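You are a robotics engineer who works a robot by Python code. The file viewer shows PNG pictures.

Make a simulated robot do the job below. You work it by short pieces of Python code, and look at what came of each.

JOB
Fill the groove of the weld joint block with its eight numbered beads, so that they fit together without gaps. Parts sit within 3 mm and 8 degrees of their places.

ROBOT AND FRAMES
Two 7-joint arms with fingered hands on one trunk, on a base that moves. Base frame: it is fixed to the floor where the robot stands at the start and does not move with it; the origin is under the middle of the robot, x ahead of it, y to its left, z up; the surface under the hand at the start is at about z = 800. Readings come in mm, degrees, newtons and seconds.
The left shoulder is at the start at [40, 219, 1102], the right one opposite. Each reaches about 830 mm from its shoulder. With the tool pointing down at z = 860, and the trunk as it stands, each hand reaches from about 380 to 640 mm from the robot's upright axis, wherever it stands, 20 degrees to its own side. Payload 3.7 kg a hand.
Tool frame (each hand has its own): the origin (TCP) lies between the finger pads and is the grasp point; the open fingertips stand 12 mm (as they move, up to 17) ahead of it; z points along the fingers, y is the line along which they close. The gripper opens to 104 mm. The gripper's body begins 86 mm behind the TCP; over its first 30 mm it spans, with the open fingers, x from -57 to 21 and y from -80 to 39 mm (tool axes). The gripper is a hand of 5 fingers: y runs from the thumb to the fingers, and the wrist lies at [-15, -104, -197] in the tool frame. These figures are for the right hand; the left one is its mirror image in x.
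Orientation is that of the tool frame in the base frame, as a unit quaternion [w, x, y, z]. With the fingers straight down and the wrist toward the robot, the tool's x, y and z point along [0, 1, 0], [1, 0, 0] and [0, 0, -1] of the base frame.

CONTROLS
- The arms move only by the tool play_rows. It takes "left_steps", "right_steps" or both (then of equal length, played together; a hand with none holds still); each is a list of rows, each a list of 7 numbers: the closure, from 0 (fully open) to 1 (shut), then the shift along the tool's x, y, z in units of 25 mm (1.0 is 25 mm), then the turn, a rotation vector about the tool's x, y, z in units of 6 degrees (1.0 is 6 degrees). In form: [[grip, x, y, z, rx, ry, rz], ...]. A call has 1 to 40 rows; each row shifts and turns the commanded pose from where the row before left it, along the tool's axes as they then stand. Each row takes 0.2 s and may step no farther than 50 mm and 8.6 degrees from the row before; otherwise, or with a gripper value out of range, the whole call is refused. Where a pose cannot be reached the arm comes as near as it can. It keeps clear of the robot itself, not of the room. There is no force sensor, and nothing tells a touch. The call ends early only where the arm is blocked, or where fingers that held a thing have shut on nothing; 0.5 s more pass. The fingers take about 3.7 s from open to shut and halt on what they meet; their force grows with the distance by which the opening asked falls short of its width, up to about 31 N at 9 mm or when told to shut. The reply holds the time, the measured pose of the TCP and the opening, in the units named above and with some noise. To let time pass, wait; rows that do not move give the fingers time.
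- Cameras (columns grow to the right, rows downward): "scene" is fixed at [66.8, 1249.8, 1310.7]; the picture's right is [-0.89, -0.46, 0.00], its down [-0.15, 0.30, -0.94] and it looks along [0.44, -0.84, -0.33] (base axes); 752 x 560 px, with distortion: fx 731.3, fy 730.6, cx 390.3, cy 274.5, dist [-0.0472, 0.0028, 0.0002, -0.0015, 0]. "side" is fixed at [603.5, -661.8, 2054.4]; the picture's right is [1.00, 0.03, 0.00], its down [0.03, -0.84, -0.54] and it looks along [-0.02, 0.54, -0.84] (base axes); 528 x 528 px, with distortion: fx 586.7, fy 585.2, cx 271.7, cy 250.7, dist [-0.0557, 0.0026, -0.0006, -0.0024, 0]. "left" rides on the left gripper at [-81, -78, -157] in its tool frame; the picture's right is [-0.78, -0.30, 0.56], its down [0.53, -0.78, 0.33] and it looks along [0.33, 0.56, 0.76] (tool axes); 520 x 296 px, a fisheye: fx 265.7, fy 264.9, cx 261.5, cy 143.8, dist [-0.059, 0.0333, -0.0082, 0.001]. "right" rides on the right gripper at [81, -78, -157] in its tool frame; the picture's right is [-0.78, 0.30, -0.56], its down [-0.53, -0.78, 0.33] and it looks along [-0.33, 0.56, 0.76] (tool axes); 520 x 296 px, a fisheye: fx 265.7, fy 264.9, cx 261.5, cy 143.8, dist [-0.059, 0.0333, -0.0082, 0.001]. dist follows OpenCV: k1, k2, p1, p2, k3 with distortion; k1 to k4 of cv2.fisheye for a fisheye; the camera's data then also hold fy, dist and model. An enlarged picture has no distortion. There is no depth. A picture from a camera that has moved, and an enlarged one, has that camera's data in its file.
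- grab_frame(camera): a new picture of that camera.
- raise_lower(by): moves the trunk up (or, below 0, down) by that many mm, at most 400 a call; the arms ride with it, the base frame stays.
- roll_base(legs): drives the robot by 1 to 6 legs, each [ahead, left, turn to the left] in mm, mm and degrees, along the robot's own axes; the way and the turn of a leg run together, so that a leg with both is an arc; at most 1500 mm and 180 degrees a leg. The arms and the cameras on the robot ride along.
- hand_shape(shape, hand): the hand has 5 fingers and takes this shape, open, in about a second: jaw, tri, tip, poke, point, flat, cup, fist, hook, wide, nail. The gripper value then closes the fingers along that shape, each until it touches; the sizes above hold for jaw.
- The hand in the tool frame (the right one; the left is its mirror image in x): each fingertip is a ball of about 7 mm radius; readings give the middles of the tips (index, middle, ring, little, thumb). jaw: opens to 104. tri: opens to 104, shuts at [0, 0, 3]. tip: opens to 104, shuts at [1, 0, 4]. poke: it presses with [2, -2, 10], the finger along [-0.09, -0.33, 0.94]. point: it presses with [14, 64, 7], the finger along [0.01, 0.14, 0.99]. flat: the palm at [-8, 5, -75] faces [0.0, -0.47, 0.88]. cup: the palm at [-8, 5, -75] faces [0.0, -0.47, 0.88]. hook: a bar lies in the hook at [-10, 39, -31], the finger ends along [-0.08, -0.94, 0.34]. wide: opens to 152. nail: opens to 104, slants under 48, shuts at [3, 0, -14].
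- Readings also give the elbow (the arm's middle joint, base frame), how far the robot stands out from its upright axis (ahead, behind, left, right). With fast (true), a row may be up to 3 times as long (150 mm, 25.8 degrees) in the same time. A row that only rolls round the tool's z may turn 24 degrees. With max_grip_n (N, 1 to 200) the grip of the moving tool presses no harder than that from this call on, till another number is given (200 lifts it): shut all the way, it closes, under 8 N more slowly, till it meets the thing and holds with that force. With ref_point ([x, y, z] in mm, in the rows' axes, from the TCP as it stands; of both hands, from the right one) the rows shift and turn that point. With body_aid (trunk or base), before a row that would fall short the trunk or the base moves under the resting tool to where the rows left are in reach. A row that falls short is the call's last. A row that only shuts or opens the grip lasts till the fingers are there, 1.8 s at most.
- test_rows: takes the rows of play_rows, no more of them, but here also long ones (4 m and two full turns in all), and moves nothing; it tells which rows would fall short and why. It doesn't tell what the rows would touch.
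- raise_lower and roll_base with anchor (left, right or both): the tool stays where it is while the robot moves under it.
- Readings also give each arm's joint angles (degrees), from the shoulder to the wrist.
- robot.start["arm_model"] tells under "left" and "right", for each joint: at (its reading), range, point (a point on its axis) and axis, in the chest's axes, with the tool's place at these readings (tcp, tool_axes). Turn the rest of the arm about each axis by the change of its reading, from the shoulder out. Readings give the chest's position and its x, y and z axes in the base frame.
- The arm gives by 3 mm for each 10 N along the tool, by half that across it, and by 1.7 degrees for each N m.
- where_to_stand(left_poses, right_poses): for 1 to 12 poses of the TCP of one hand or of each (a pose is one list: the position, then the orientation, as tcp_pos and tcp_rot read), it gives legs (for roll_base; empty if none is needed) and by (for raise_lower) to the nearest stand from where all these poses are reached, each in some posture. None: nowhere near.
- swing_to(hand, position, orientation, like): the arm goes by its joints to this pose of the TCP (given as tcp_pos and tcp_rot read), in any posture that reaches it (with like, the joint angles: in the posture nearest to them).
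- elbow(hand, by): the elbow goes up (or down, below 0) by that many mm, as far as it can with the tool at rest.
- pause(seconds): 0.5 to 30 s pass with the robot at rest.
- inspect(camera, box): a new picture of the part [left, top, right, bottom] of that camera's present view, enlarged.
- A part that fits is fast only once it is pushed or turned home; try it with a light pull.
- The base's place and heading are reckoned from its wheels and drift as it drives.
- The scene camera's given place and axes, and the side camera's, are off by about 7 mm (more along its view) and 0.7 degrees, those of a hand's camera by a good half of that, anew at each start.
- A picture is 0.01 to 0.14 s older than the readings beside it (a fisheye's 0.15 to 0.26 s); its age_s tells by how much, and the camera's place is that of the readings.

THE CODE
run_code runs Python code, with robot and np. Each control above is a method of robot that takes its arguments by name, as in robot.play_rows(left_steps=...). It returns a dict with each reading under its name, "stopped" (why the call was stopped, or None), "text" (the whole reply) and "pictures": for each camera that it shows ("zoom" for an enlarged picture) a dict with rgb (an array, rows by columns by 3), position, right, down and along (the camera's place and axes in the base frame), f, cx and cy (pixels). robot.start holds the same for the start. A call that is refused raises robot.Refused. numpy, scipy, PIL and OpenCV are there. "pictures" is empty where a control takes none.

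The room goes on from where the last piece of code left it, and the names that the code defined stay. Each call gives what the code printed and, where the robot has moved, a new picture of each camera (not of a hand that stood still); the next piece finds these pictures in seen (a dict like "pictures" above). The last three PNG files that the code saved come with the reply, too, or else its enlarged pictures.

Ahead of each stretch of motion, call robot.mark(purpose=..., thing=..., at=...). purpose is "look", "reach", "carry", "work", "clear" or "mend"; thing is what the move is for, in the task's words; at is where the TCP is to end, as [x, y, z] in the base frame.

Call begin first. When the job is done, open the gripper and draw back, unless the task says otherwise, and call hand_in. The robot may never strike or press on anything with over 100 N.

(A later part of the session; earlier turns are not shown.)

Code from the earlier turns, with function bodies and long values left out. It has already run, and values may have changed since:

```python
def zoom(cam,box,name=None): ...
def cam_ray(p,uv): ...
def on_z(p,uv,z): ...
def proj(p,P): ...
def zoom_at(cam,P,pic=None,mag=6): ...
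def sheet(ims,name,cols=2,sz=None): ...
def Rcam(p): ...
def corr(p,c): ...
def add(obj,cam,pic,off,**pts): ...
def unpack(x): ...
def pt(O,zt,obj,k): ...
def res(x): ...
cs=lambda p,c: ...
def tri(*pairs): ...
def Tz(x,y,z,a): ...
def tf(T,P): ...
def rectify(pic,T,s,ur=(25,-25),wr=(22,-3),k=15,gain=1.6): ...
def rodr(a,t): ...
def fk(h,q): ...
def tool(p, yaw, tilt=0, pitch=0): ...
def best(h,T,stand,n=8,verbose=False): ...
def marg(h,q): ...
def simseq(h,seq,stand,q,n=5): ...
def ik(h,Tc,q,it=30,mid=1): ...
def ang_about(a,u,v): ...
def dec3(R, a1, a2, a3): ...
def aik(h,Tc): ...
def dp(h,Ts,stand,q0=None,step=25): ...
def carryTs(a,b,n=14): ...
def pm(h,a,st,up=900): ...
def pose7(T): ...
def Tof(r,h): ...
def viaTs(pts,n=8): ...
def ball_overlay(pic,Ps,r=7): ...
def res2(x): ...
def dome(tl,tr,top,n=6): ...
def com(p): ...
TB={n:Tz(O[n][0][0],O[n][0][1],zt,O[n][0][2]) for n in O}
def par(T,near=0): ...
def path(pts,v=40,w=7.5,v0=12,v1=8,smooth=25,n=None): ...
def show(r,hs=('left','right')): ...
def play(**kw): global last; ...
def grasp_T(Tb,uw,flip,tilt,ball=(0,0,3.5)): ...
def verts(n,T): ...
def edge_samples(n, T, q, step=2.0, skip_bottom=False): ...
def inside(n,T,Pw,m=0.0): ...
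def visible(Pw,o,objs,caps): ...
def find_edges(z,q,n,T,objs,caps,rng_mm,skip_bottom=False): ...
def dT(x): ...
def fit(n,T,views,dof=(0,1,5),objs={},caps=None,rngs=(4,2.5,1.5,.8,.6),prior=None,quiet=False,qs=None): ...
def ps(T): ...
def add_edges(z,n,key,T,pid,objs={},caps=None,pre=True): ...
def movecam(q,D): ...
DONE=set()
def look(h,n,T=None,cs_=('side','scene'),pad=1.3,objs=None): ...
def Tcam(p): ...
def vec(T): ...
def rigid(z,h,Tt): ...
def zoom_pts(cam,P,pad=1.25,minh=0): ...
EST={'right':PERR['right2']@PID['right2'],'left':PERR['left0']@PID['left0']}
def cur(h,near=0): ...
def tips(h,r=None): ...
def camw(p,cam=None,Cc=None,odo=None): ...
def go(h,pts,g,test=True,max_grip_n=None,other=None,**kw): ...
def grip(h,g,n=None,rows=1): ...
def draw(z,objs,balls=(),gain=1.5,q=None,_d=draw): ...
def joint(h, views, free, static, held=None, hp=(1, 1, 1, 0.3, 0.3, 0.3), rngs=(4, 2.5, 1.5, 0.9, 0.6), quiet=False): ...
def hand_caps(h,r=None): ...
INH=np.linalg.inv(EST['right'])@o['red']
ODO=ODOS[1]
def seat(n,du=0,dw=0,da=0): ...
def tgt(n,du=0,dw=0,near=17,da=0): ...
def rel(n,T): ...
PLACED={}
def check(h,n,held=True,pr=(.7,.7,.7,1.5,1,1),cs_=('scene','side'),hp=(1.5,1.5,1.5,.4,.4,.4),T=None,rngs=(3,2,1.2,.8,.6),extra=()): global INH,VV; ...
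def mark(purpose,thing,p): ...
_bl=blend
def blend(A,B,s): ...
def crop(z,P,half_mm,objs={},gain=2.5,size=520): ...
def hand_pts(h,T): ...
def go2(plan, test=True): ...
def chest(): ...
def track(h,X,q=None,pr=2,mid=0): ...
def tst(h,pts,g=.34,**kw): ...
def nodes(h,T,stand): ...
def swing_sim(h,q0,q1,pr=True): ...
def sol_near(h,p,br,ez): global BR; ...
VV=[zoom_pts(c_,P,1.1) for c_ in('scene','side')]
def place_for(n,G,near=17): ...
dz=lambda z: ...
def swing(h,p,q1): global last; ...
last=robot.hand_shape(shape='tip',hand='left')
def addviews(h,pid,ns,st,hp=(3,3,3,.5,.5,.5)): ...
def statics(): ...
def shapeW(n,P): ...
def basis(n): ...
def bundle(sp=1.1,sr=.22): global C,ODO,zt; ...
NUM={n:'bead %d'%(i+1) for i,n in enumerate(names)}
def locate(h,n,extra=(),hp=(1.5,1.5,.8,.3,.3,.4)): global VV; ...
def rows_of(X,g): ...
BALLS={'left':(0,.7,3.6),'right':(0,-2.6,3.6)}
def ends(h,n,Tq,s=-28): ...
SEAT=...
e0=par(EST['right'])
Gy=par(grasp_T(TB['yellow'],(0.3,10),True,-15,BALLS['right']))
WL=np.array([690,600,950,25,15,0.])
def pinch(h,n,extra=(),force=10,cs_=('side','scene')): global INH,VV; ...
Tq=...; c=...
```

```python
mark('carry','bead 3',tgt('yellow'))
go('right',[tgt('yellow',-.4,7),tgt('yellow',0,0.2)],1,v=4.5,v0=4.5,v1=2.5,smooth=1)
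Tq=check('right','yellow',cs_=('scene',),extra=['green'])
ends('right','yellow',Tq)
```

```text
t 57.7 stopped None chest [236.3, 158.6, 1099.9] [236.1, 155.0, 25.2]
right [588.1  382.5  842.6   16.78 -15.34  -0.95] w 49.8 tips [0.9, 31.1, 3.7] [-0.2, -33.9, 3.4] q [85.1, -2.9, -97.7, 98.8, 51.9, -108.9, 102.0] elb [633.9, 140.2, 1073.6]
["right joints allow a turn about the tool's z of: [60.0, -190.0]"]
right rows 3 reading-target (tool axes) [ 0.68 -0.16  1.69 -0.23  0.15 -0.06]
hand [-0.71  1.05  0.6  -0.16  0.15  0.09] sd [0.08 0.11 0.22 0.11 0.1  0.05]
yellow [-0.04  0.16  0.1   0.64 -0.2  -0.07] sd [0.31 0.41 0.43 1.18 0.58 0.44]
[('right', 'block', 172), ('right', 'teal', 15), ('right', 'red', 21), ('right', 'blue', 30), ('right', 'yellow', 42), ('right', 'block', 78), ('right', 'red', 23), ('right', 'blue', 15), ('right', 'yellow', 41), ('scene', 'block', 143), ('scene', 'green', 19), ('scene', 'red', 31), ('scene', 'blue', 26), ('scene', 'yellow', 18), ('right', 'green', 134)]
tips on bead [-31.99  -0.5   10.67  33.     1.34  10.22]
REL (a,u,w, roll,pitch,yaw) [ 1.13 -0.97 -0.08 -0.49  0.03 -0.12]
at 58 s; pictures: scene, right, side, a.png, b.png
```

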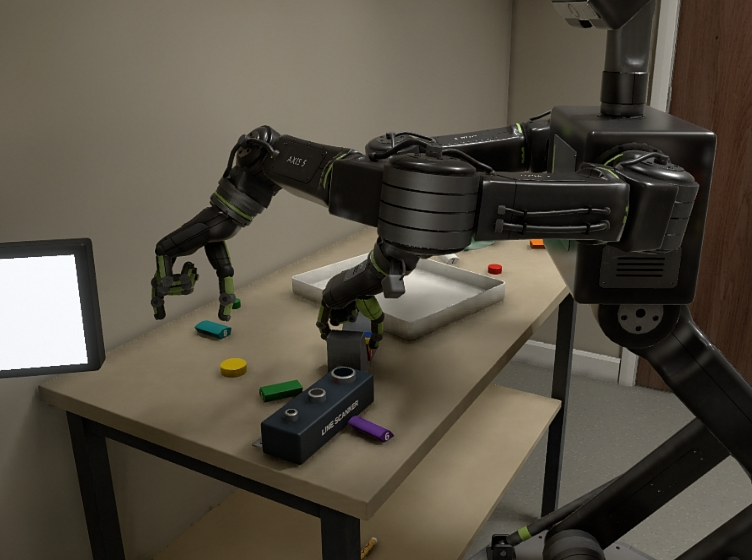

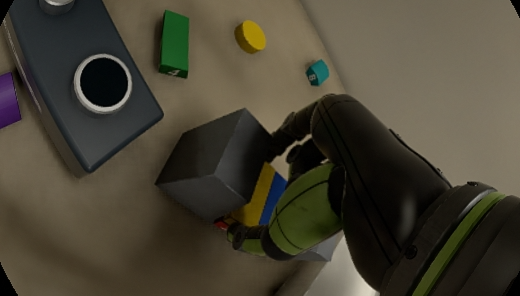

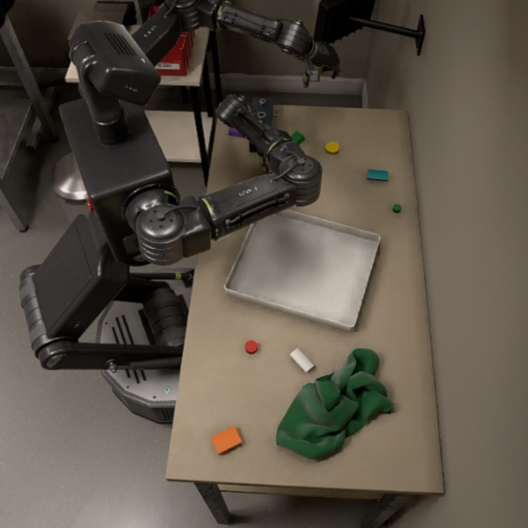

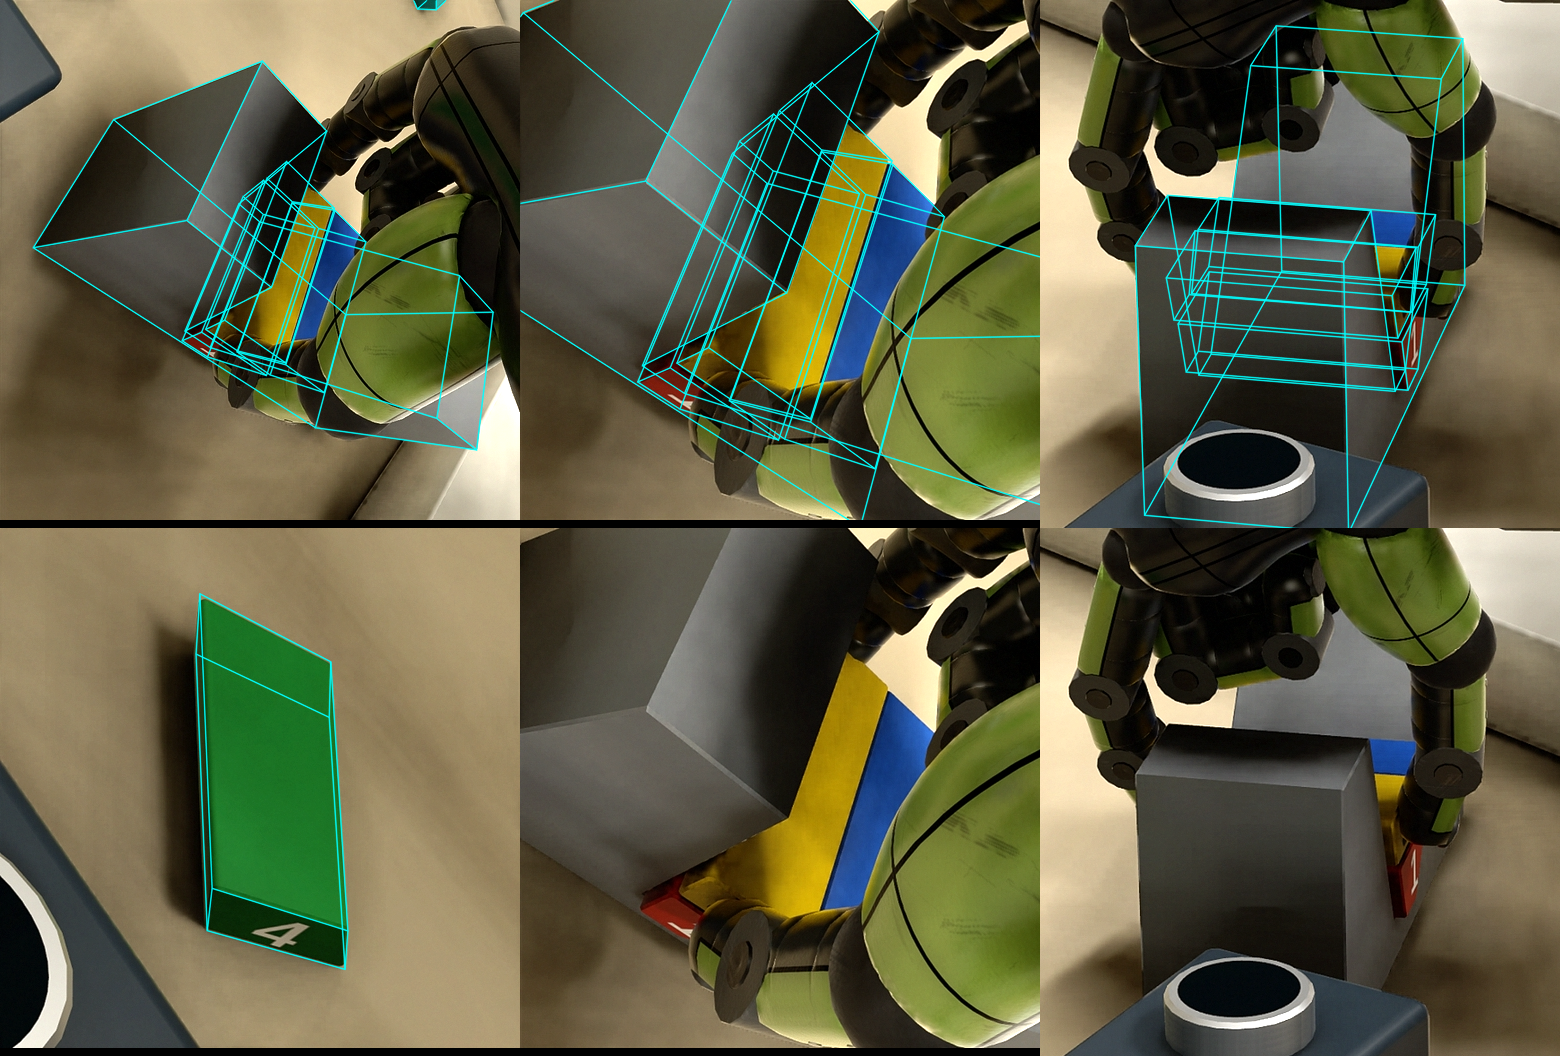

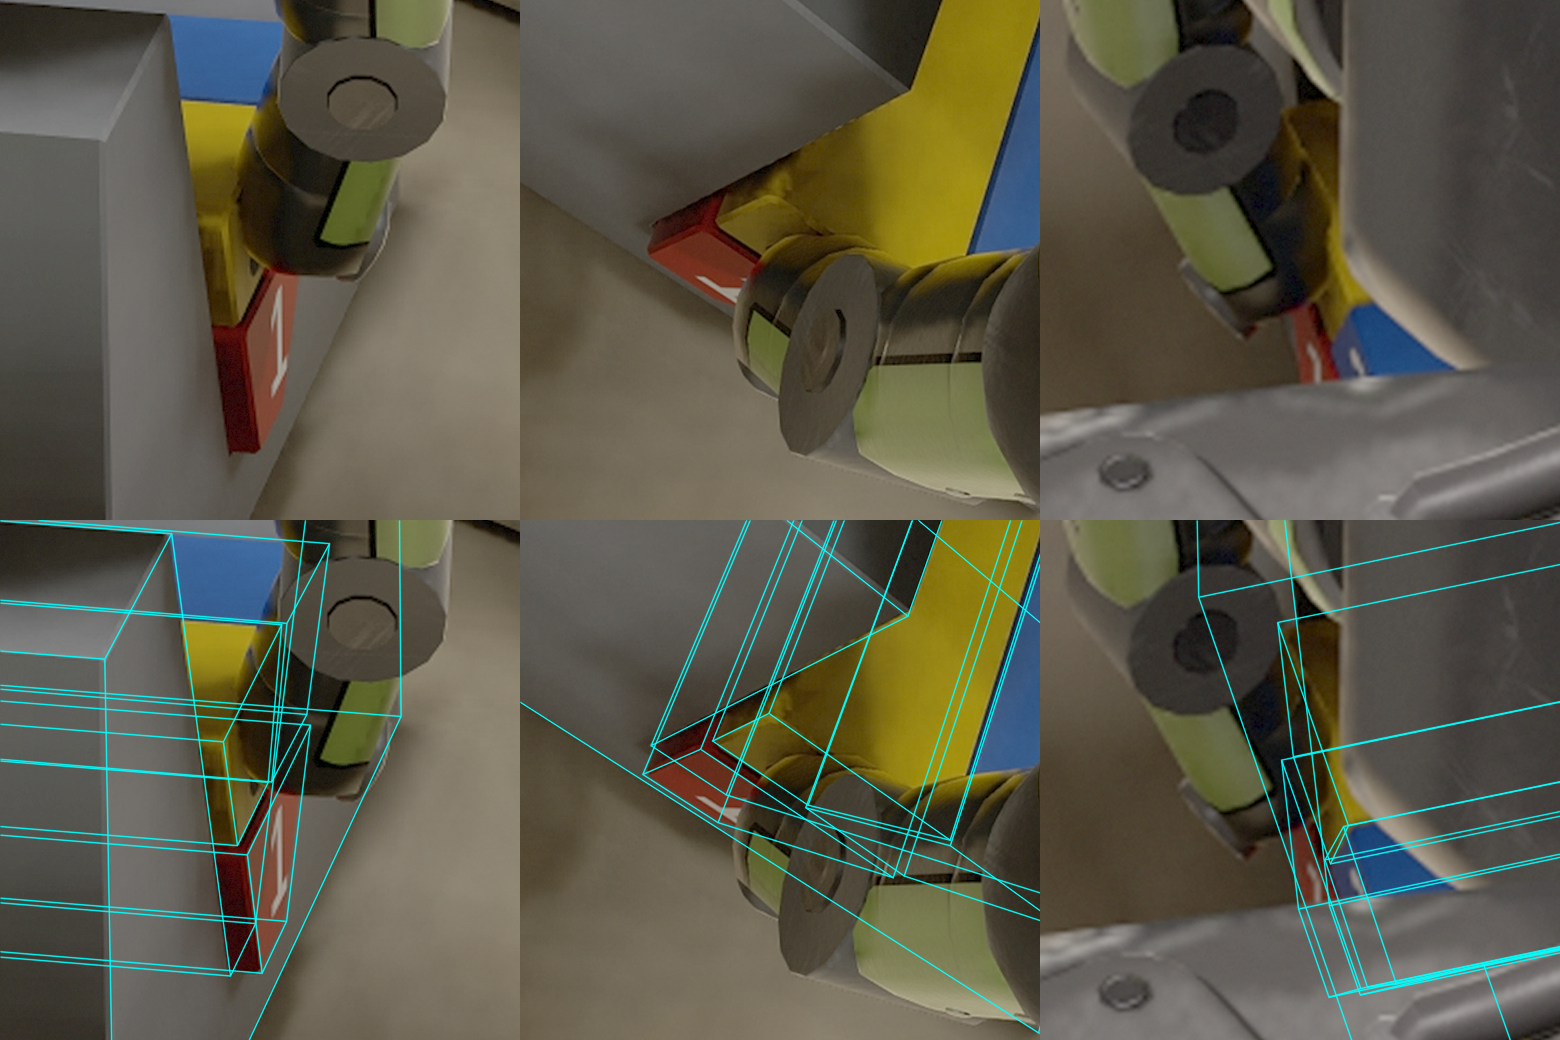

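```python
mark('clear','bead 3',cur('right')+dz(70))
grip('right',0.36)
Tq=check('right','yellow',held=False,T=Tq,pr=(1,1,1,2,1,1),cs_=('scene',),extra=['green']);PLACED['yellow']=Tq
c=cur('right');up=c+dz(70)
A=lambda *p:np.array(list(p)+[0]*(6-len(p)),float)
o1=[up,A(760,150,910,57,-10),A(720,-170,910,70,0),A(491,-342,880,29,0),A(491,-342,815,29,0)]
b1=[A(491,-342,880,29,0),A(680,-250,905,80,0),A(740,60,905,140,0),A(590,360,905,197,0),A(590,360,858,197,0)]
o2=[up,A(800,160,910,0,-10),A(800,-150,910,-40,-10),A(620,-350,900,-100,-10),A(491,-342,880,-151,-10),A(491,-342,815,-151,-10)]
b2=o2[-2:0:-1]+[A(590,360,905,17,-10),A(590,360,858,17,-10)]
for nm,p in(('o1',o1),('o1b1',o1+b1),('o2',o2),('o2b2',o2+b2)):print(nm,tst('right',p,smooth=8))
track('right',path([c]+o1+b1,smooth=8),pr=4)
track('right',path([c]+o2+b2,smooth=8),pr=4)
```

```text
t 59.0 stopped None chest [236.6, 158.5, 1099.8] [236.1, 155.0, 25.1]
right [590.3  381.1  841.9   16.69 -15.33  -0.96] w 66.7 tips [0.0, 39.7, 3.9] [-0.1, -41.5, 3.2] q [85.1, -2.8, -97.8, 98.8, 51.9, -108.8, 102.1] elb [633.9, 140.2, 1073.6]
["right joints allow a turn about the tool's z of: [60.0, -190.0]"]
hand [-0.54  0.23  0.91 -0.02 -0.04  0.06] sd [0.09 0.14 0.23 0.11 0.1  0.06]
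yellow [-0.46 -0.1  -0.42  0.11 -0.48 -0.5 ] sd [0.22 0.37 0.39 1.25 0.39 0.4 ]
[('right', 'block', 151), ('right', 'teal', 15), ('right', 'red', 26), ('right', 'blue', 10), ('right', 'yellow', 63), ('right', 'block', 79), ('right', 'red', 21), ('right', 'blue', 36), ('right', 'yellow', 65), ('scene', 'block', 136), ('scene', 'green', 19), ('scene', 'red', 34), ('scene', 'blue', 33), ('scene', 'yellow', 43), ('right', 'green', 134)]
REL (a,u,w, roll,pitch,yaw) [ 1.58 -0.87 -0.5  -0.6   0.51 -0.62]
o1 (29, 'right hand would fall short: row 24, 25 (row 24: joint 2, 5 at its end (1 is at the shoulder); short by 21.0 mm and 3.0 degrees; another posture of the arm reaches the last pose; with body_aid the robot looks for a place from which the rows are in reach)')
o1b1 (28, 'right hand would fall short: row 12, 13, 14, 15 (row 12: joint 2, 5 at its end (1 is at the shoulder); short by 10.0 mm and 2.0 degrees; another posture of the arm reaches the last pose; with body_aid the robot looks for a place from which the rows are in reach)')
o2 (37, 'every row is in reach')
o2b2 (35, 'every row is in reach')
1 [582. 381. 859.  17. -15.  -1.] [  87.   -3.  -96.   99.   54. -110.  101.] [ 631.  142. 1080.] 0.0
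5 [633. 314. 912.  29. -14.  -1.] [  93.   17.  -91.  116.   55. -103.   87.] [ 673.   39. 1113.] 0.0
9 [730. 189. 911.  50. -11.  -0.] [ 92.  56. -91. 125.  57. -71.  46.] [ 647. -171. 1106.] 0.0
13 [746.  41. 910.  61.  -7.   0.] [ 92.  87. -90. 123.  84. -54.   0.] [ 534. -296. 1101.] 0.0
17 [ 727. -116.  910.   68.   -2.    0.] [ 94. 107. -91. 110. 114. -64. -45.] [ 429. -339. 1095.] 0.0
21 [ 636. -233.  899.   55.    0.    0.] [ 94. 132. -92. 112. 117. -69. -54.] [ 296. -338. 1086.] 0.0
25 [ 511. -327.  883.   33.    0.    0.] [ 94. 159. -92. 112. 117. -69. -59.] [ 164. -274. 1078.] 0.0
29 [ 509. -333.  882.   34.    0.    0.] [ 95. 158. -92. 110. 118. -71. -61.] [ 166. -277. 1077.] 0.0
33 [ 619. -280.  897.   64.    0.    0.] [ 96. 132. -92. 102. 121. -79. -70.] [ 296. -338. 1080.] 0.0
37 [ 693. -182.  905.   93.    0.    0.] [ 97. 108. -94.  97. 125. -85. -79.] [ 426. -339. 1090.] 0.0
41 [723. -29. 905. 123.   0.   0.] [ 96.  82. -96.  97. 127. -85. -84.] [ 555. -281. 1104.] 0.0
45 [710. 120. 905. 151.   0.   0.] [ 94.  55. -95.  90. 129. -88. -91.] [ 650. -163. 1112.] 0.0
49 [639. 262. 905. 178.   0.   0.] [ 93.  27. -94.  82. 130. -92. -97.] [ 680.  -13. 1114.] 0.0
53 [590. 360. 886. 197.   0.   0.] [  91.    3.  -95.   63.  128.  -99. -109.] [ 647.  115. 1102.] 0.0
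55 [590. 360. 858. 197.   0.   0.] [  88.    3.  -96.   63.  126.  -97. -111.] [ 646.  116. 1088.] 0.0
1 [582. 381. 859.  17. -15.  -1.] [  87.   -3.  -96.   99.   54. -110.  101.] [ 631.  142. 1080.] 0.0
5 [642. 320. 912.  13. -14.  -1.] [  92.   12.  -90.  107.   57. -112.   97.] [ 666.   68. 1108.] 0.0
9 [753. 207. 911.   4. -11.  -0.] [  92.   37.  -91.  111.   54. -103.   88.] [ 678.  -68. 1107.] 0.0
13 [800.  66. 910. -12. -10.   0.] [  92.   58.  -90.  114.   54. -101.   87.] [ 642. -181. 1104.] 0.0
17 [800. -93. 910. -33. -10.   0.] [  92.   79.  -91.  116.   54. -102.   87.] [ 569. -270. 1102.] 0.0
21 [ 741. -215.  907.  -60.  -10.    0.] [  92.   95.  -91.  117.   56. -109.   98.] [ 493. -318. 1099.] 0.0
25 [ 652. -315.  902.  -89.  -10.    0.] [  92.  111.  -91.  116.   60. -115.  110.] [ 408. -343. 1096.] 0.0
29 [ 571. -347.  892. -119.  -10.    0.] [  95.  121.  -94.  114.   67. -124.  129.] [ 357. -346. 1087.] 0.0
33 [ 496. -342.  880. -149.  -10.    0.] [ 100.  131.  -97.  115.   78. -131.  154.] [ 304. -338. 1065.] 0.0
37 [ 512. -343.  883. -143.  -10.    0.] [  99.  128.  -97.  115.   76. -129.  149.] [ 317. -341. 1070.] 0.0
41 [ 587. -348.  895. -113.  -10.    0.] [  94.  119.  -94.  114.   65. -122.  124.] [ 365. -346. 1090.] 0.0
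45 [ 670. -294.  903.  -83.  -10.    0.] [  92.  108.  -91.  117.   59. -114.  108.] [ 426. -340. 1097.] 0.0
49 [ 760. -195.  908.  -53.  -10.    0.] [  92.   92.  -91.  116.   55. -107.   94.] [ 509. -310. 1100.] 0.0
53 [800. -60. 910. -28. -10.   0.] [  92.   75.  -90.  116.   54. -102.   88.] [ 585. -255. 1102.] 0.0
57 [800.  99. 910.  -8. -10.   0.] [  91.   54.  -90.  113.   54. -100.   86.] [ 653. -158. 1105.] 0.0
61 [728. 228. 908.   6. -10.   0.] [  91.   34.  -90.  113.   55. -104.   92.] [ 680.  -51. 1104.] 0.0
65 [617. 334. 906.  15. -10.   0.] [  90.   10.  -90.  110.   57. -110.  101.] [ 663.   76. 1100.] 0.0
69 [590. 360. 858.  17. -10.   0.] [  86.    4.  -95.  106.   52. -107.  104.] [ 650.  106. 1074.] 0.0
at 59 s; pictures: scene, right, side, a.png
```

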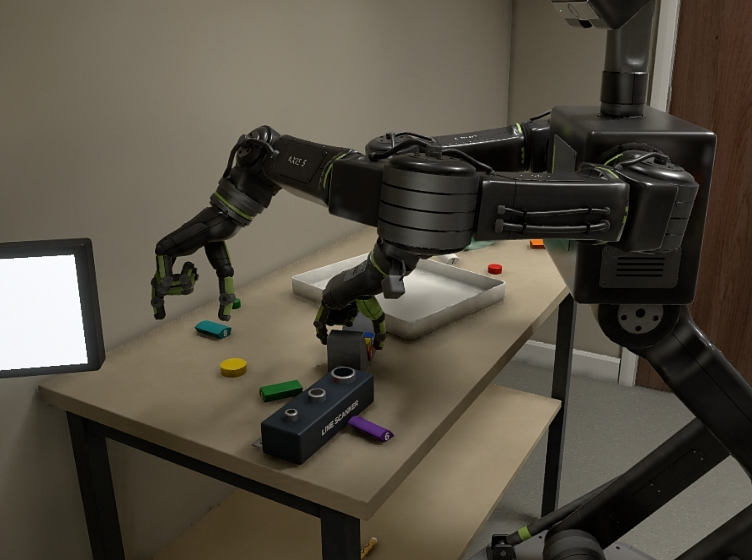

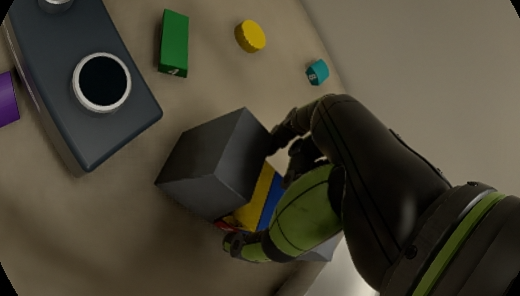

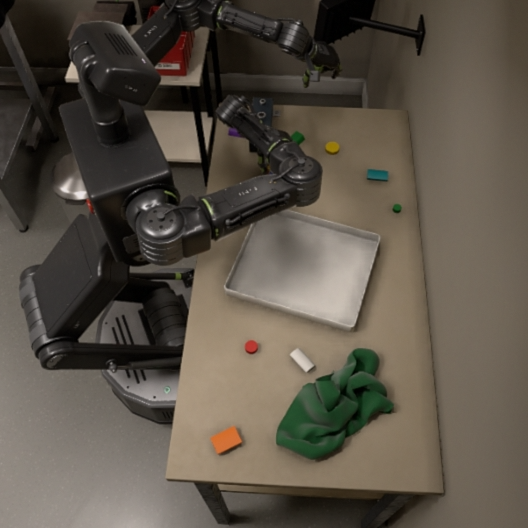

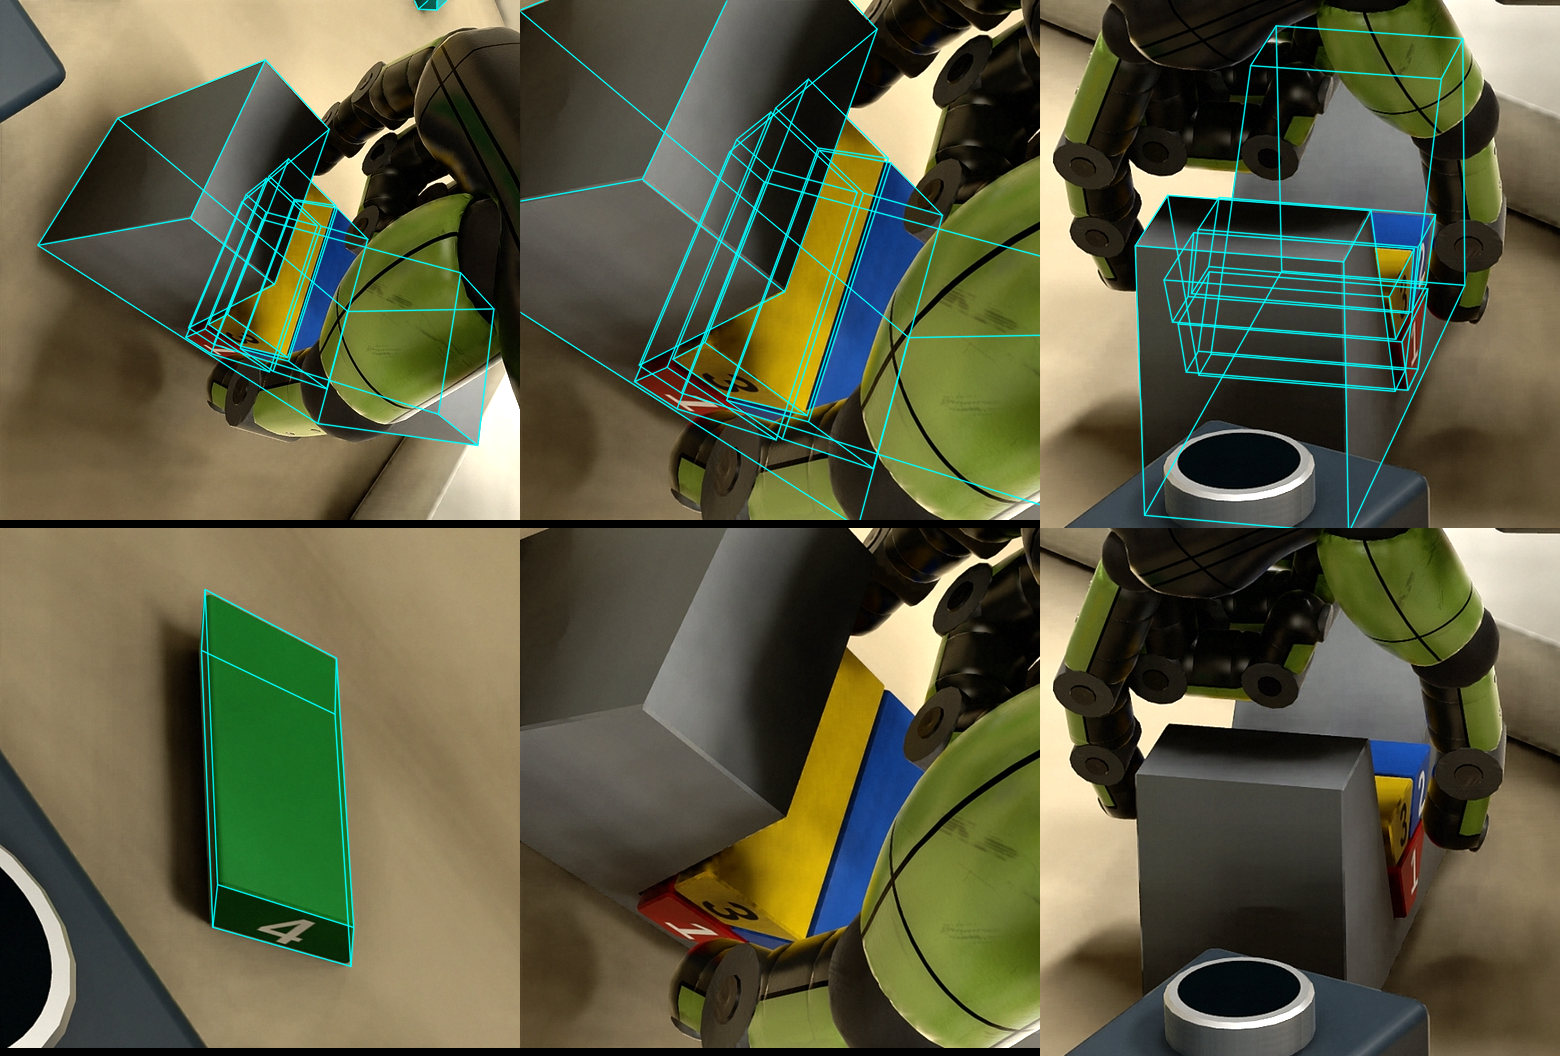

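```python
Go=par(grasp_T(TB['orange'],(0,10),False,0,(0,-2.2,3.6)),-150);Gg=par(grasp_T(TB['green'],(3.8,10),False,10,BALLS['left']));print(Go,Gg)
o2=[up,A(780,150,912,0,-8),A(780,-140,912,-45,-3),A(620,-335,905,-105,0),Go+dz(70),Go+dz(28)]
Po=place_for('orange',Go)
print(tst('right',o2+[Go],smooth=16),tst('right',o2+[Go]+o2[-2:0:-1]+[Po+dz(50),Po],smooth=8))
Pg=place_for('green',Gg);Lp=[Gg+[5,8,80,0,0,0],Gg+dz(26)]
print(tst('left',Lp+[Gg,Gg+dz(85),Pg+dz(45),Pg],smooth=5))
X=path([c]+o2,v=44,w=8,v0=7,smooth=16);print(len(X),X[:6].round())
mark('reach','bead 4',Gg)
if go2({'right':(o2,0.36,0,dict(v=44,w=8,v0=7,smooth=16)),'left':(Lp,0.34,9,dict(smooth=15,v=30))}):
    b=locate('left','green',hp=(2.5,2.5,2.5,.4,.4,.4))
```

```text
[ 488.95 -342.23  814.88 -151.19    0.      0.  ] [623.62 507.04 814.83  52.24  10.     0.  ]
(36, 'every row is in reach') (34, 'every row is in reach')
(17, 'left hand would fall short: row 11, 12, 13, 14, 15, 16, 17 (row 11: the arm would meet the other arm; short by 7.0 mm and 2.0 degrees; the last pose is in reach with the trunk moved by -200.0 mm; with body_aid the robot looks for a place from which the rows are in reach)')
35 [[582. 381. 843.  17. -15.  -1.]
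 [582. 381. 854.  17. -15.  -1.]
 [582. 381. 872.  17. -15.  -1.]
 [583. 379. 898.  17. -15.  -1.]
 [600. 359. 913.  16. -15.  -1.]
 [627. 329. 913.  13. -14.  -1.]]
rows 34 hand gap 68 every row is in reach
NOT PLAYED every row is in reach
left fingertips at the last pose, as now bent (base frame): [[659.0, 541.0, 837.0], [630.0, 505.0, 889.0], [617.0, 511.0, 901.0], [608.0, 517.0, 908.0], [607.0, 475.0, 838.0]]
right fingertips at the last pose, as now bent (base frame): [[455.0, -361.0, 838.0], [489.0, -332.0, 890.0], [484.0, -316.0, 898.0], [479.0, -305.0, 905.0], [527.0, -322.0, 839.0]]
at 59 s; pictures: scene, side
```

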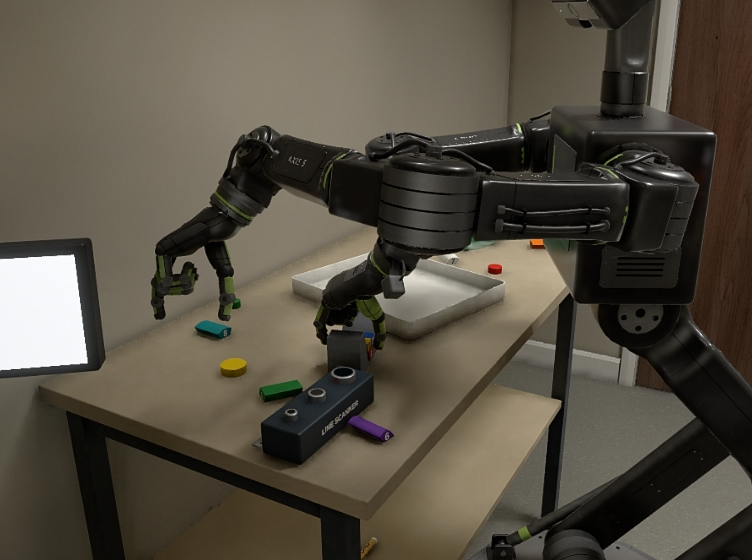

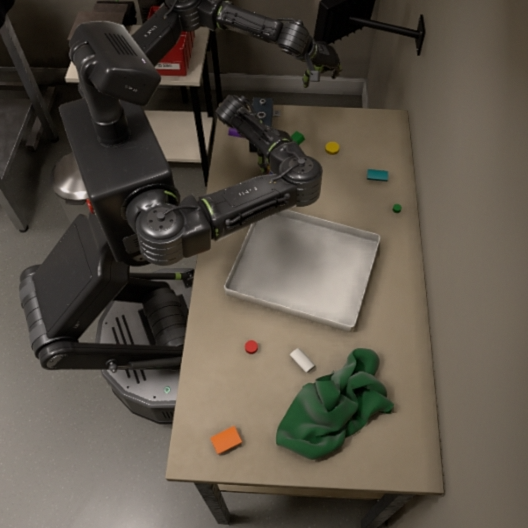

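```python
def go2(plan,test=True,gap=55):
    Xs={}
    for h,(pts,g,d,kw) in plan.items():
        X=path([cur(h,pts[0][3])]+list(pts),**kw);Xs[h]=np.r_[np.repeat(X[:1],d,0),X]
    n=max(len(X) for X in Xs.values());k={}
    for h in Xs:
        Xs[h]=np.r_[Xs[h],np.repeat(Xs[h][-1:],n-len(Xs[h]),0)];g=plan[h][1];k[h+'_steps']=rows_of(Xs[h],g(Xs[h]) if callable(g) else g)
    dm=[]
    for a,b in zip(Xs['left'],Xs['right']):
        (A_,ra),(B,rb)=hand_pts('left',tool(a[:3],*a[3:])),hand_pts('right',tool(b[:3],*b[3:]));dm.append((np.linalg.norm(A_[:,None]-B[None],axis=2)-ra[:,None]-rb[None]).min())
    t=robot.test_rows(**k)['text'];print('rows',n-1,'hand gap',round(min(dm)),t.split('\n')[0])
    if test=='only' or 'every row is in reach' not in t or 'short' in t or min(dm)<gap:print('NOT PLAYED',t);return
    r=play(**k)
    for h,X in Xs.items():
        Tt=tool(X[-1,:3],*X[-1,3:]);Tr=ODO@Tof(r,h);e=vec(np.linalg.inv(Tt)@Tr);print(h,'reading-target',e)
        EST[h]=Tr if (np.abs(e[:3]).max()>5 or r['stopped']) else (_bl(Tt,Tr,.4) if np.abs(X[-1]-X[0]).max()>60 else Tt)
    return r
mark('reach','bead 4',Gg)
if go2({'right':(o2,0.36,0,dict(v=44,w=8,v0=7,smooth=16)),'left':(Lp,0.34,16,dict(smooth=15,v=30))}):
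    b=locate('left','green',hp=(2.5,2.5,2.5,.4,.4,.4))
```

```text
rows 34 hand gap 68 every row is in reach
t 67.1 stopped None chest [237.6, 154.2, 1101.7] [236.1, 155.0, 25.2]
left [633.8  508.1  841.1   51.93  10.1   -0.4 ] w 68.5 tips [0.1, 42.5, 4.2] [0.3, -41.2, 2.9] q [89.5, 29.1, -101.2, 102.9, 52.1, -95.3, 99.2] elb [379.1, 614.7, 1094.8]
right [ 489.9  -341.8   840.9  -151.34   -0.06    0.1 ] w 66.3 tips [0.0, 39.7, 3.9] [-0.1, -41.5, 3.2] q [56.9, 129.5, -91.5, 121.9, 86.6, -92.2, 169.7] elb [331.9, -325.9, 1202.5]
["left joints allow a turn about the tool's z of: [220.0, -110.0]", "right joints allow a turn about the tool's z of: [0.0, -110.0]"]
right reading-target [ 1.68 -0.79  2.15  0.08 -0.08 -0.52]
left reading-target [ 0.14  1.39 -0.21 -0.34  0.12 -0.35]
hand [-0.38 -0.71 -1.71 -0.05 -0.01 -0.06] sd [0.36 0.3  0.63 0.35 0.37 0.28]
[('left', 'green', 146)]
tips on bead [ 41.65   3.49  37.29 -42.05   3.22  38.3 ]
at 67 s; pictures: scene, right, left, side, a.png
```

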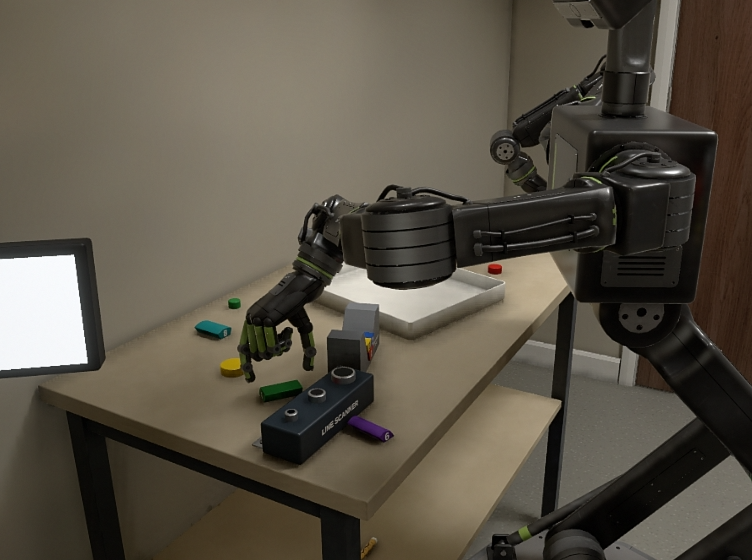

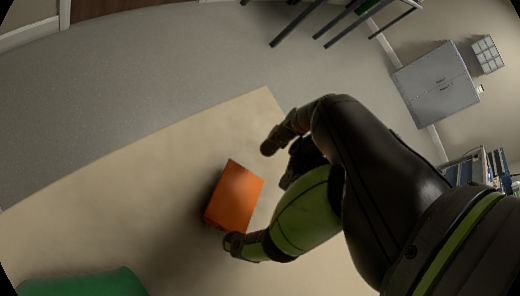

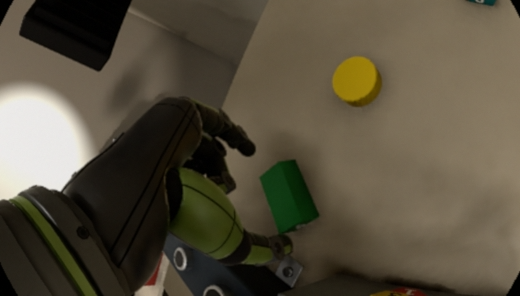

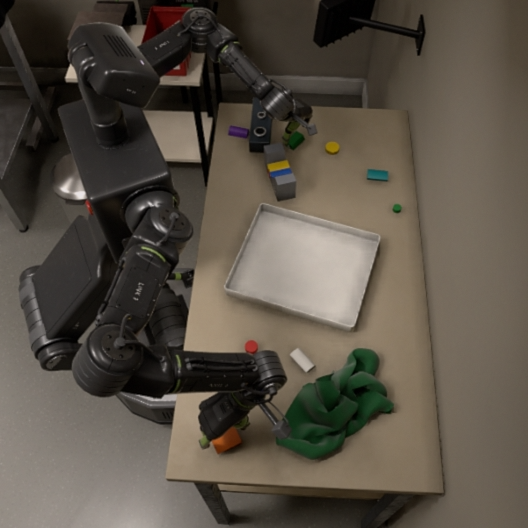

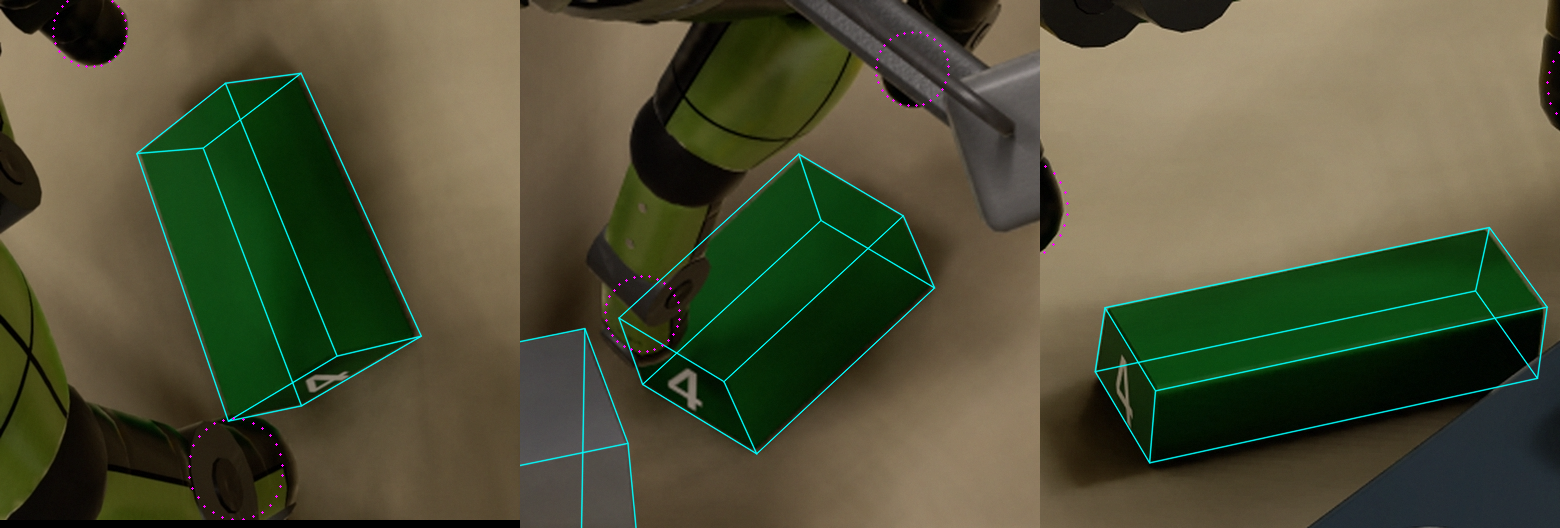

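```python
def survey(hs=(),show_=True,pr=(1,1,1,1.5,.7,.7)):
    global VV
    P=verts('block',TB['block']);Pb_=np.concatenate([verts(n,T) for n,T in PLACED.items()]);h=hs[0] if hs else 'left';keep=EST[h].copy()
    VV=[zoom_pts(c,Pb_,1.25) for c in('scene','side')]+[z for h_ in hs for z in(zoom_pts(h_,Pb_,1.15),zoom_pts(h_,P,1.05))]
    s={k:v for k,v in TB.items() if k not in DONE}
    o=joint(h,VV,{n:(T,pr) for n,T in PLACED.items()},s,hp=(2,2,2,.4,.4,.4),rngs=((3,2) if hs else ())+(1.5,1,.7,.5),quiet=True)
    for n in PLACED:print(NUM[n],rel(n,o[n]))
    if show_:sheet([draw(z,{},gain=1.8)[:528,(z['rgb'].shape[1]-520)//2:][:,:520] for z in VV[:3]]+[draw(z,o,gain=1.8)[:528,(z['rgb'].shape[1]-520)//2:][:,:520] for z in VV[:3]],'b.png',cols=len(VV[:3]))
    return o
o=survey()
EST['left']=Tz(0,0,-.5,0)@EST['left']
mark('reach','bead 4',Gg)
go('left',[Gg],0.34,v=10,v0=8,v1=4)
b=locate('left','green',hp=(1,1,.6,.2,.2,.3))
if abs(b[:,1].mean()-3.8)<2 and 8<b[:,2].mean()<11.8:print(pinch('left','green'))
```

```text
bead 1 [ 0.18 -0.18 -0.22  0.08 -0.15  0.04]
bead 2 [ 0.88  0.05  0.07  0.28 -0.35 -0.15]
bead 3 [ 1.24 -0.57 -0.22  0.94  0.21  0.02]
t 68.6 stopped None chest [237.5, 154.1, 1101.7] [236.1, 155.0, 25.2]
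left [632.4  507.6  812.9   51.44   9.91  -0.18] w 68.5 tips [0.1, 42.5, 4.2] [0.3, -41.2, 2.9] q [86.4, 28.9, -102.5, 101.9, 49.0, -93.2, 100.2] elb [379.7, 615.6, 1078.3]
["left joints allow a turn about the tool's z of: [220.0, -110.0]"]
left rows 4 reading-target (tool axes) [ 0.55  0.13  2.1  -0.2  -0.06  0.13]
hand [-0.34  0.14 -0.38 -0.02  0.03  0.01] sd [0.25 0.26 0.41 0.19 0.2  0.25]
[('left', 'green', 124)]
tips on bead [ 41.94   3.6    9.75 -41.76   3.58  11.05]
t 70.1 stopped None chest [237.5, 154.2, 1101.7] [236.1, 155.0, 25.2]
left [632.4  507.9  813.    51.43   9.87  -0.07] w 50.4 tips [0.1, 31.0, 4.7] [1.0, -34.2, 2.5] q [86.4, 28.9, -102.5, 101.9, 49.0, -93.2, 100.2] elb [376.4, 617.3, 1080.0]
["left joints allow a turn about the tool's z of: [220.0, -110.0]"]
hand [ 0.07  0.05  0.02  0.01 -0.   -0.01] sd [0.23 0.26 0.37 0.19 0.2  0.19]
green [-0.78  0.34  0.05 -0.77  0.14 -0.33] sd [0.15 0.13 0.1  0.42 0.26 0.29]
[('left', 'green', 107), ('side', 'block', 26), ('side', 'green', 77), ('scene', 'green', 127)]
tips on bead [ 31.27   3.58   9.28 -33.94   3.67  11.44]
True
at 70 s; pictures: scene, left, side, b.png, a.png, c.png
```

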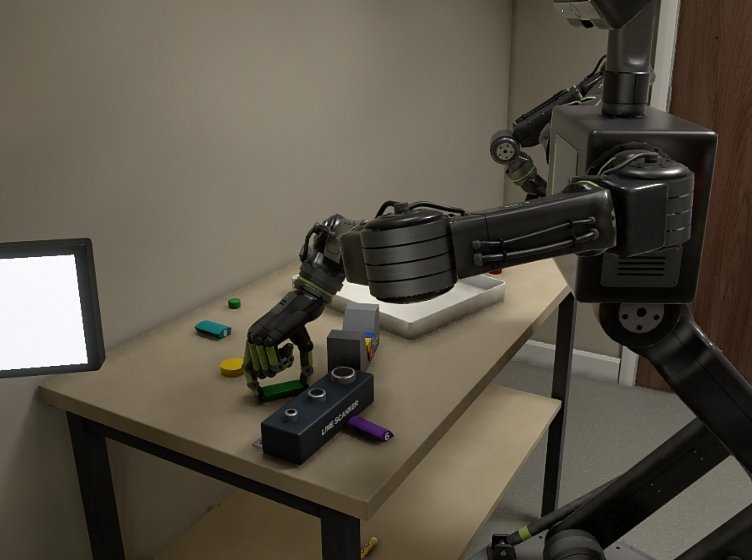

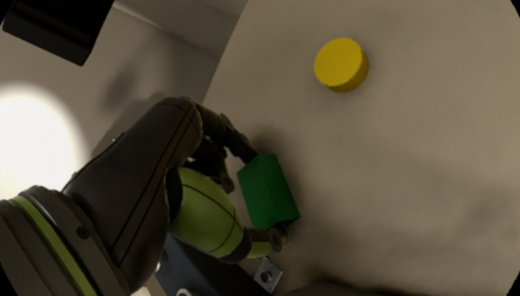

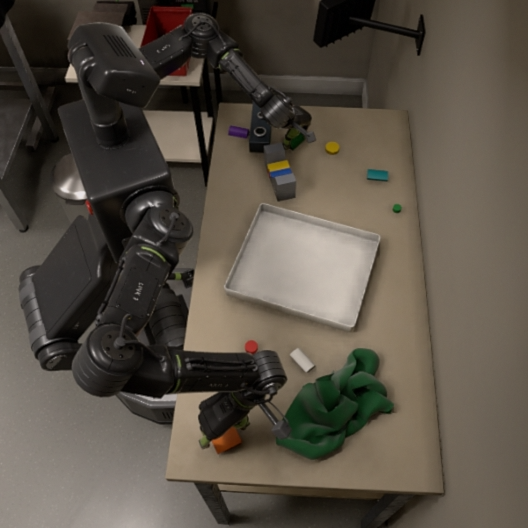

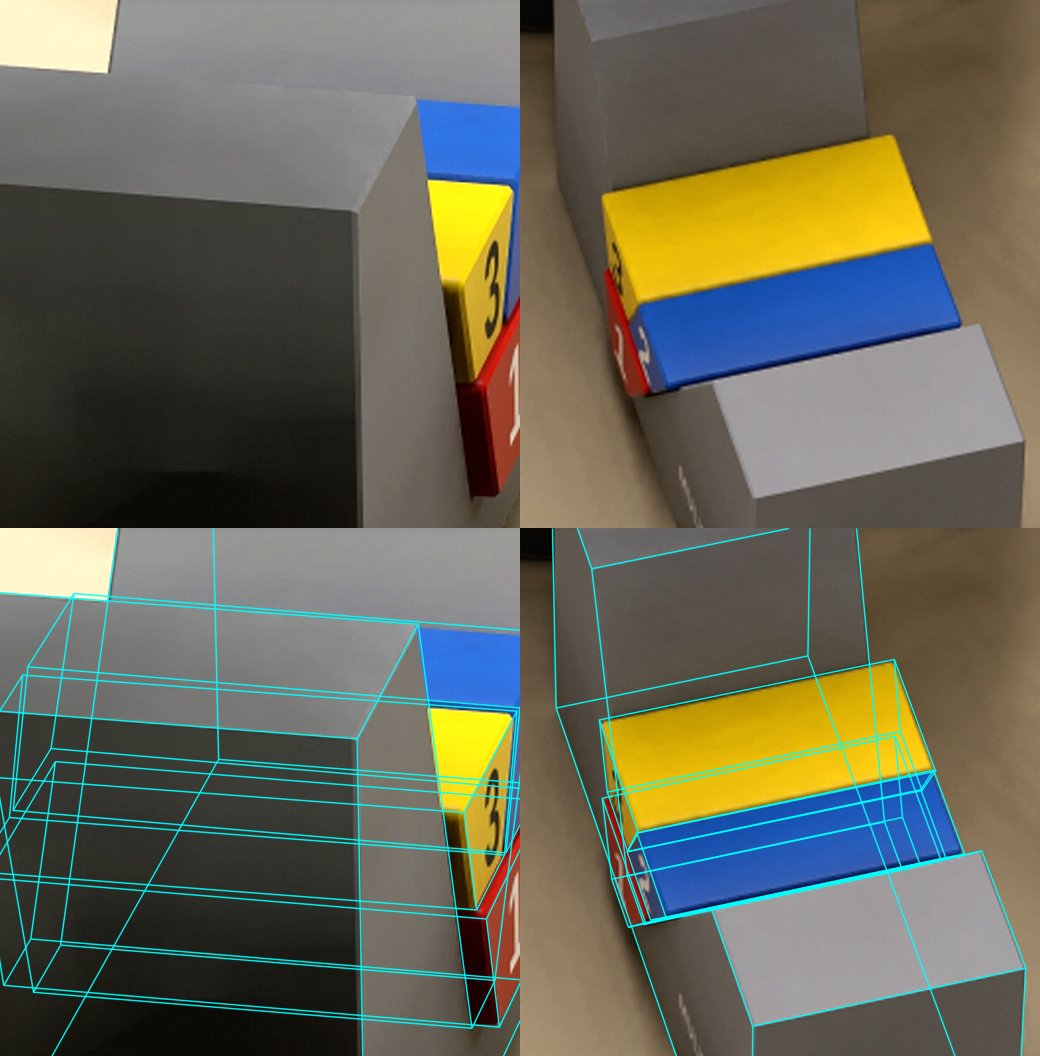

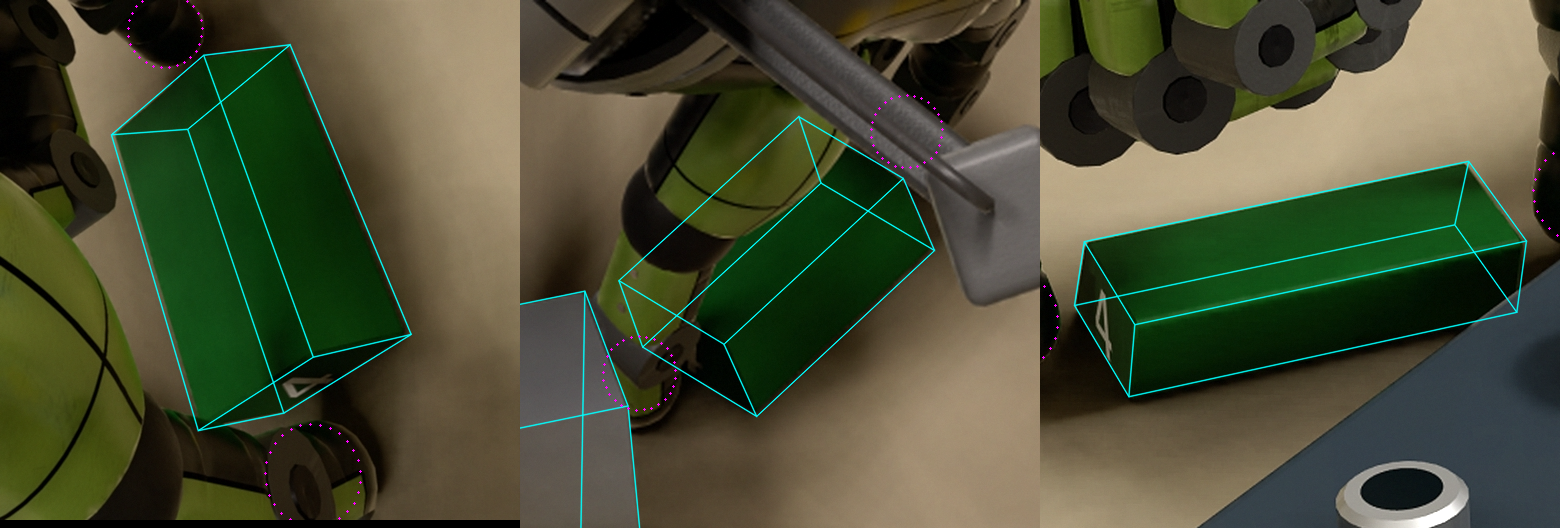

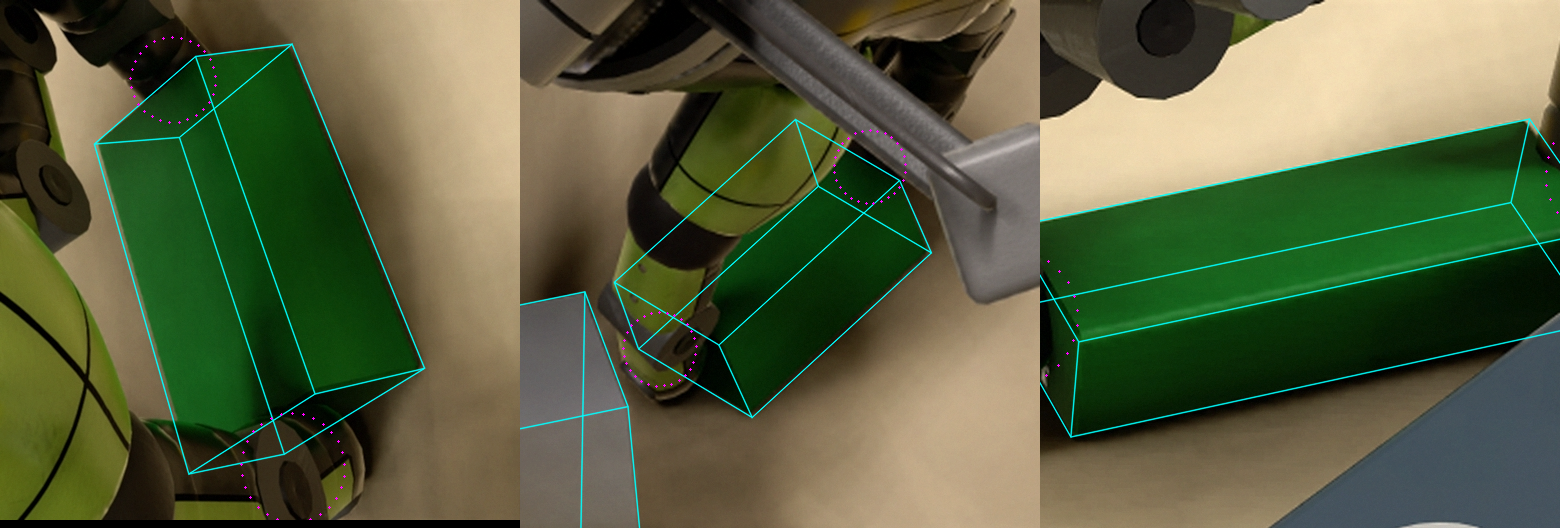

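```python
for n in PLACED:PLACED[n]=o[n]
SEAT['green']=(15.5,43.4,0);SEAT['orange']=(-11.1,43.4,0)
c=cur('left');mark('carry','bead 4',tgt('green'))
if go('left',[c+dz(92),tgt('green',-3,50),tgt('green',-2,7)],1,v0=5,v=30,v1=5,smooth=10):
    Tq=check('left','green')
```

```text
t 73.0 stopped None chest [236.9, 153.6, 1096.4] [236.1, 155.0, 25.2]
left [586.4  382.7  864.8   16.73  10.92   0.12] w 49.5 tips [0.1, 31.0, 4.7] [1.0, -34.2, 2.5] q [92.8, 25.8, -100.5, 125.0, 49.8, -91.8, 89.5] elb [393.7, 601.5, 1108.1]
["left joints allow a turn about the tool's z of: [240.0, -90.0]"]
left rows 12 reading-target (tool axes) [ 0.82 -1.08  0.9   0.31  0.15 -0.14]
hand [ 0.46 -0.71  0.3   0.23  0.06 -0.03] sd [0.07 0.12 0.2  0.15 0.13 0.11]
green [-0.06  0.41  0.12 -0.6  -0.3  -0.14] sd [0.14 0.14 0.18 0.47 0.31 0.28]
[('left', 'block', 179), ('left', 'red', 34), ('left', 'blue', 121), ('left', 'yellow', 24), ('left', 'green', 115), ('left', 'block', 54), ('left', 'red', 29), ('left', 'blue', 119), ('left', 'yellow', 23), ('left', 'green', 104), ('scene', 'block', 181), ('scene', 'red', 42), ('scene', 'blue', 21), ('scene', 'yellow', 35), ('scene', 'green', 56), ('side', 'block', 171), ('side', 'red', 30), ('side', 'blue', 88), ('side', 'yellow', 63), ('side', 'green', 125)]
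tips on bead [ 31.34   3.23   8.99 -33.85   3.14  11.51]
REL (a,u,w, roll,pitch,yaw) [-1.08 -0.83  6.73 -0.51 -0.02 -0.02]
at 73 s; pictures: scene, left, side, a.png
```

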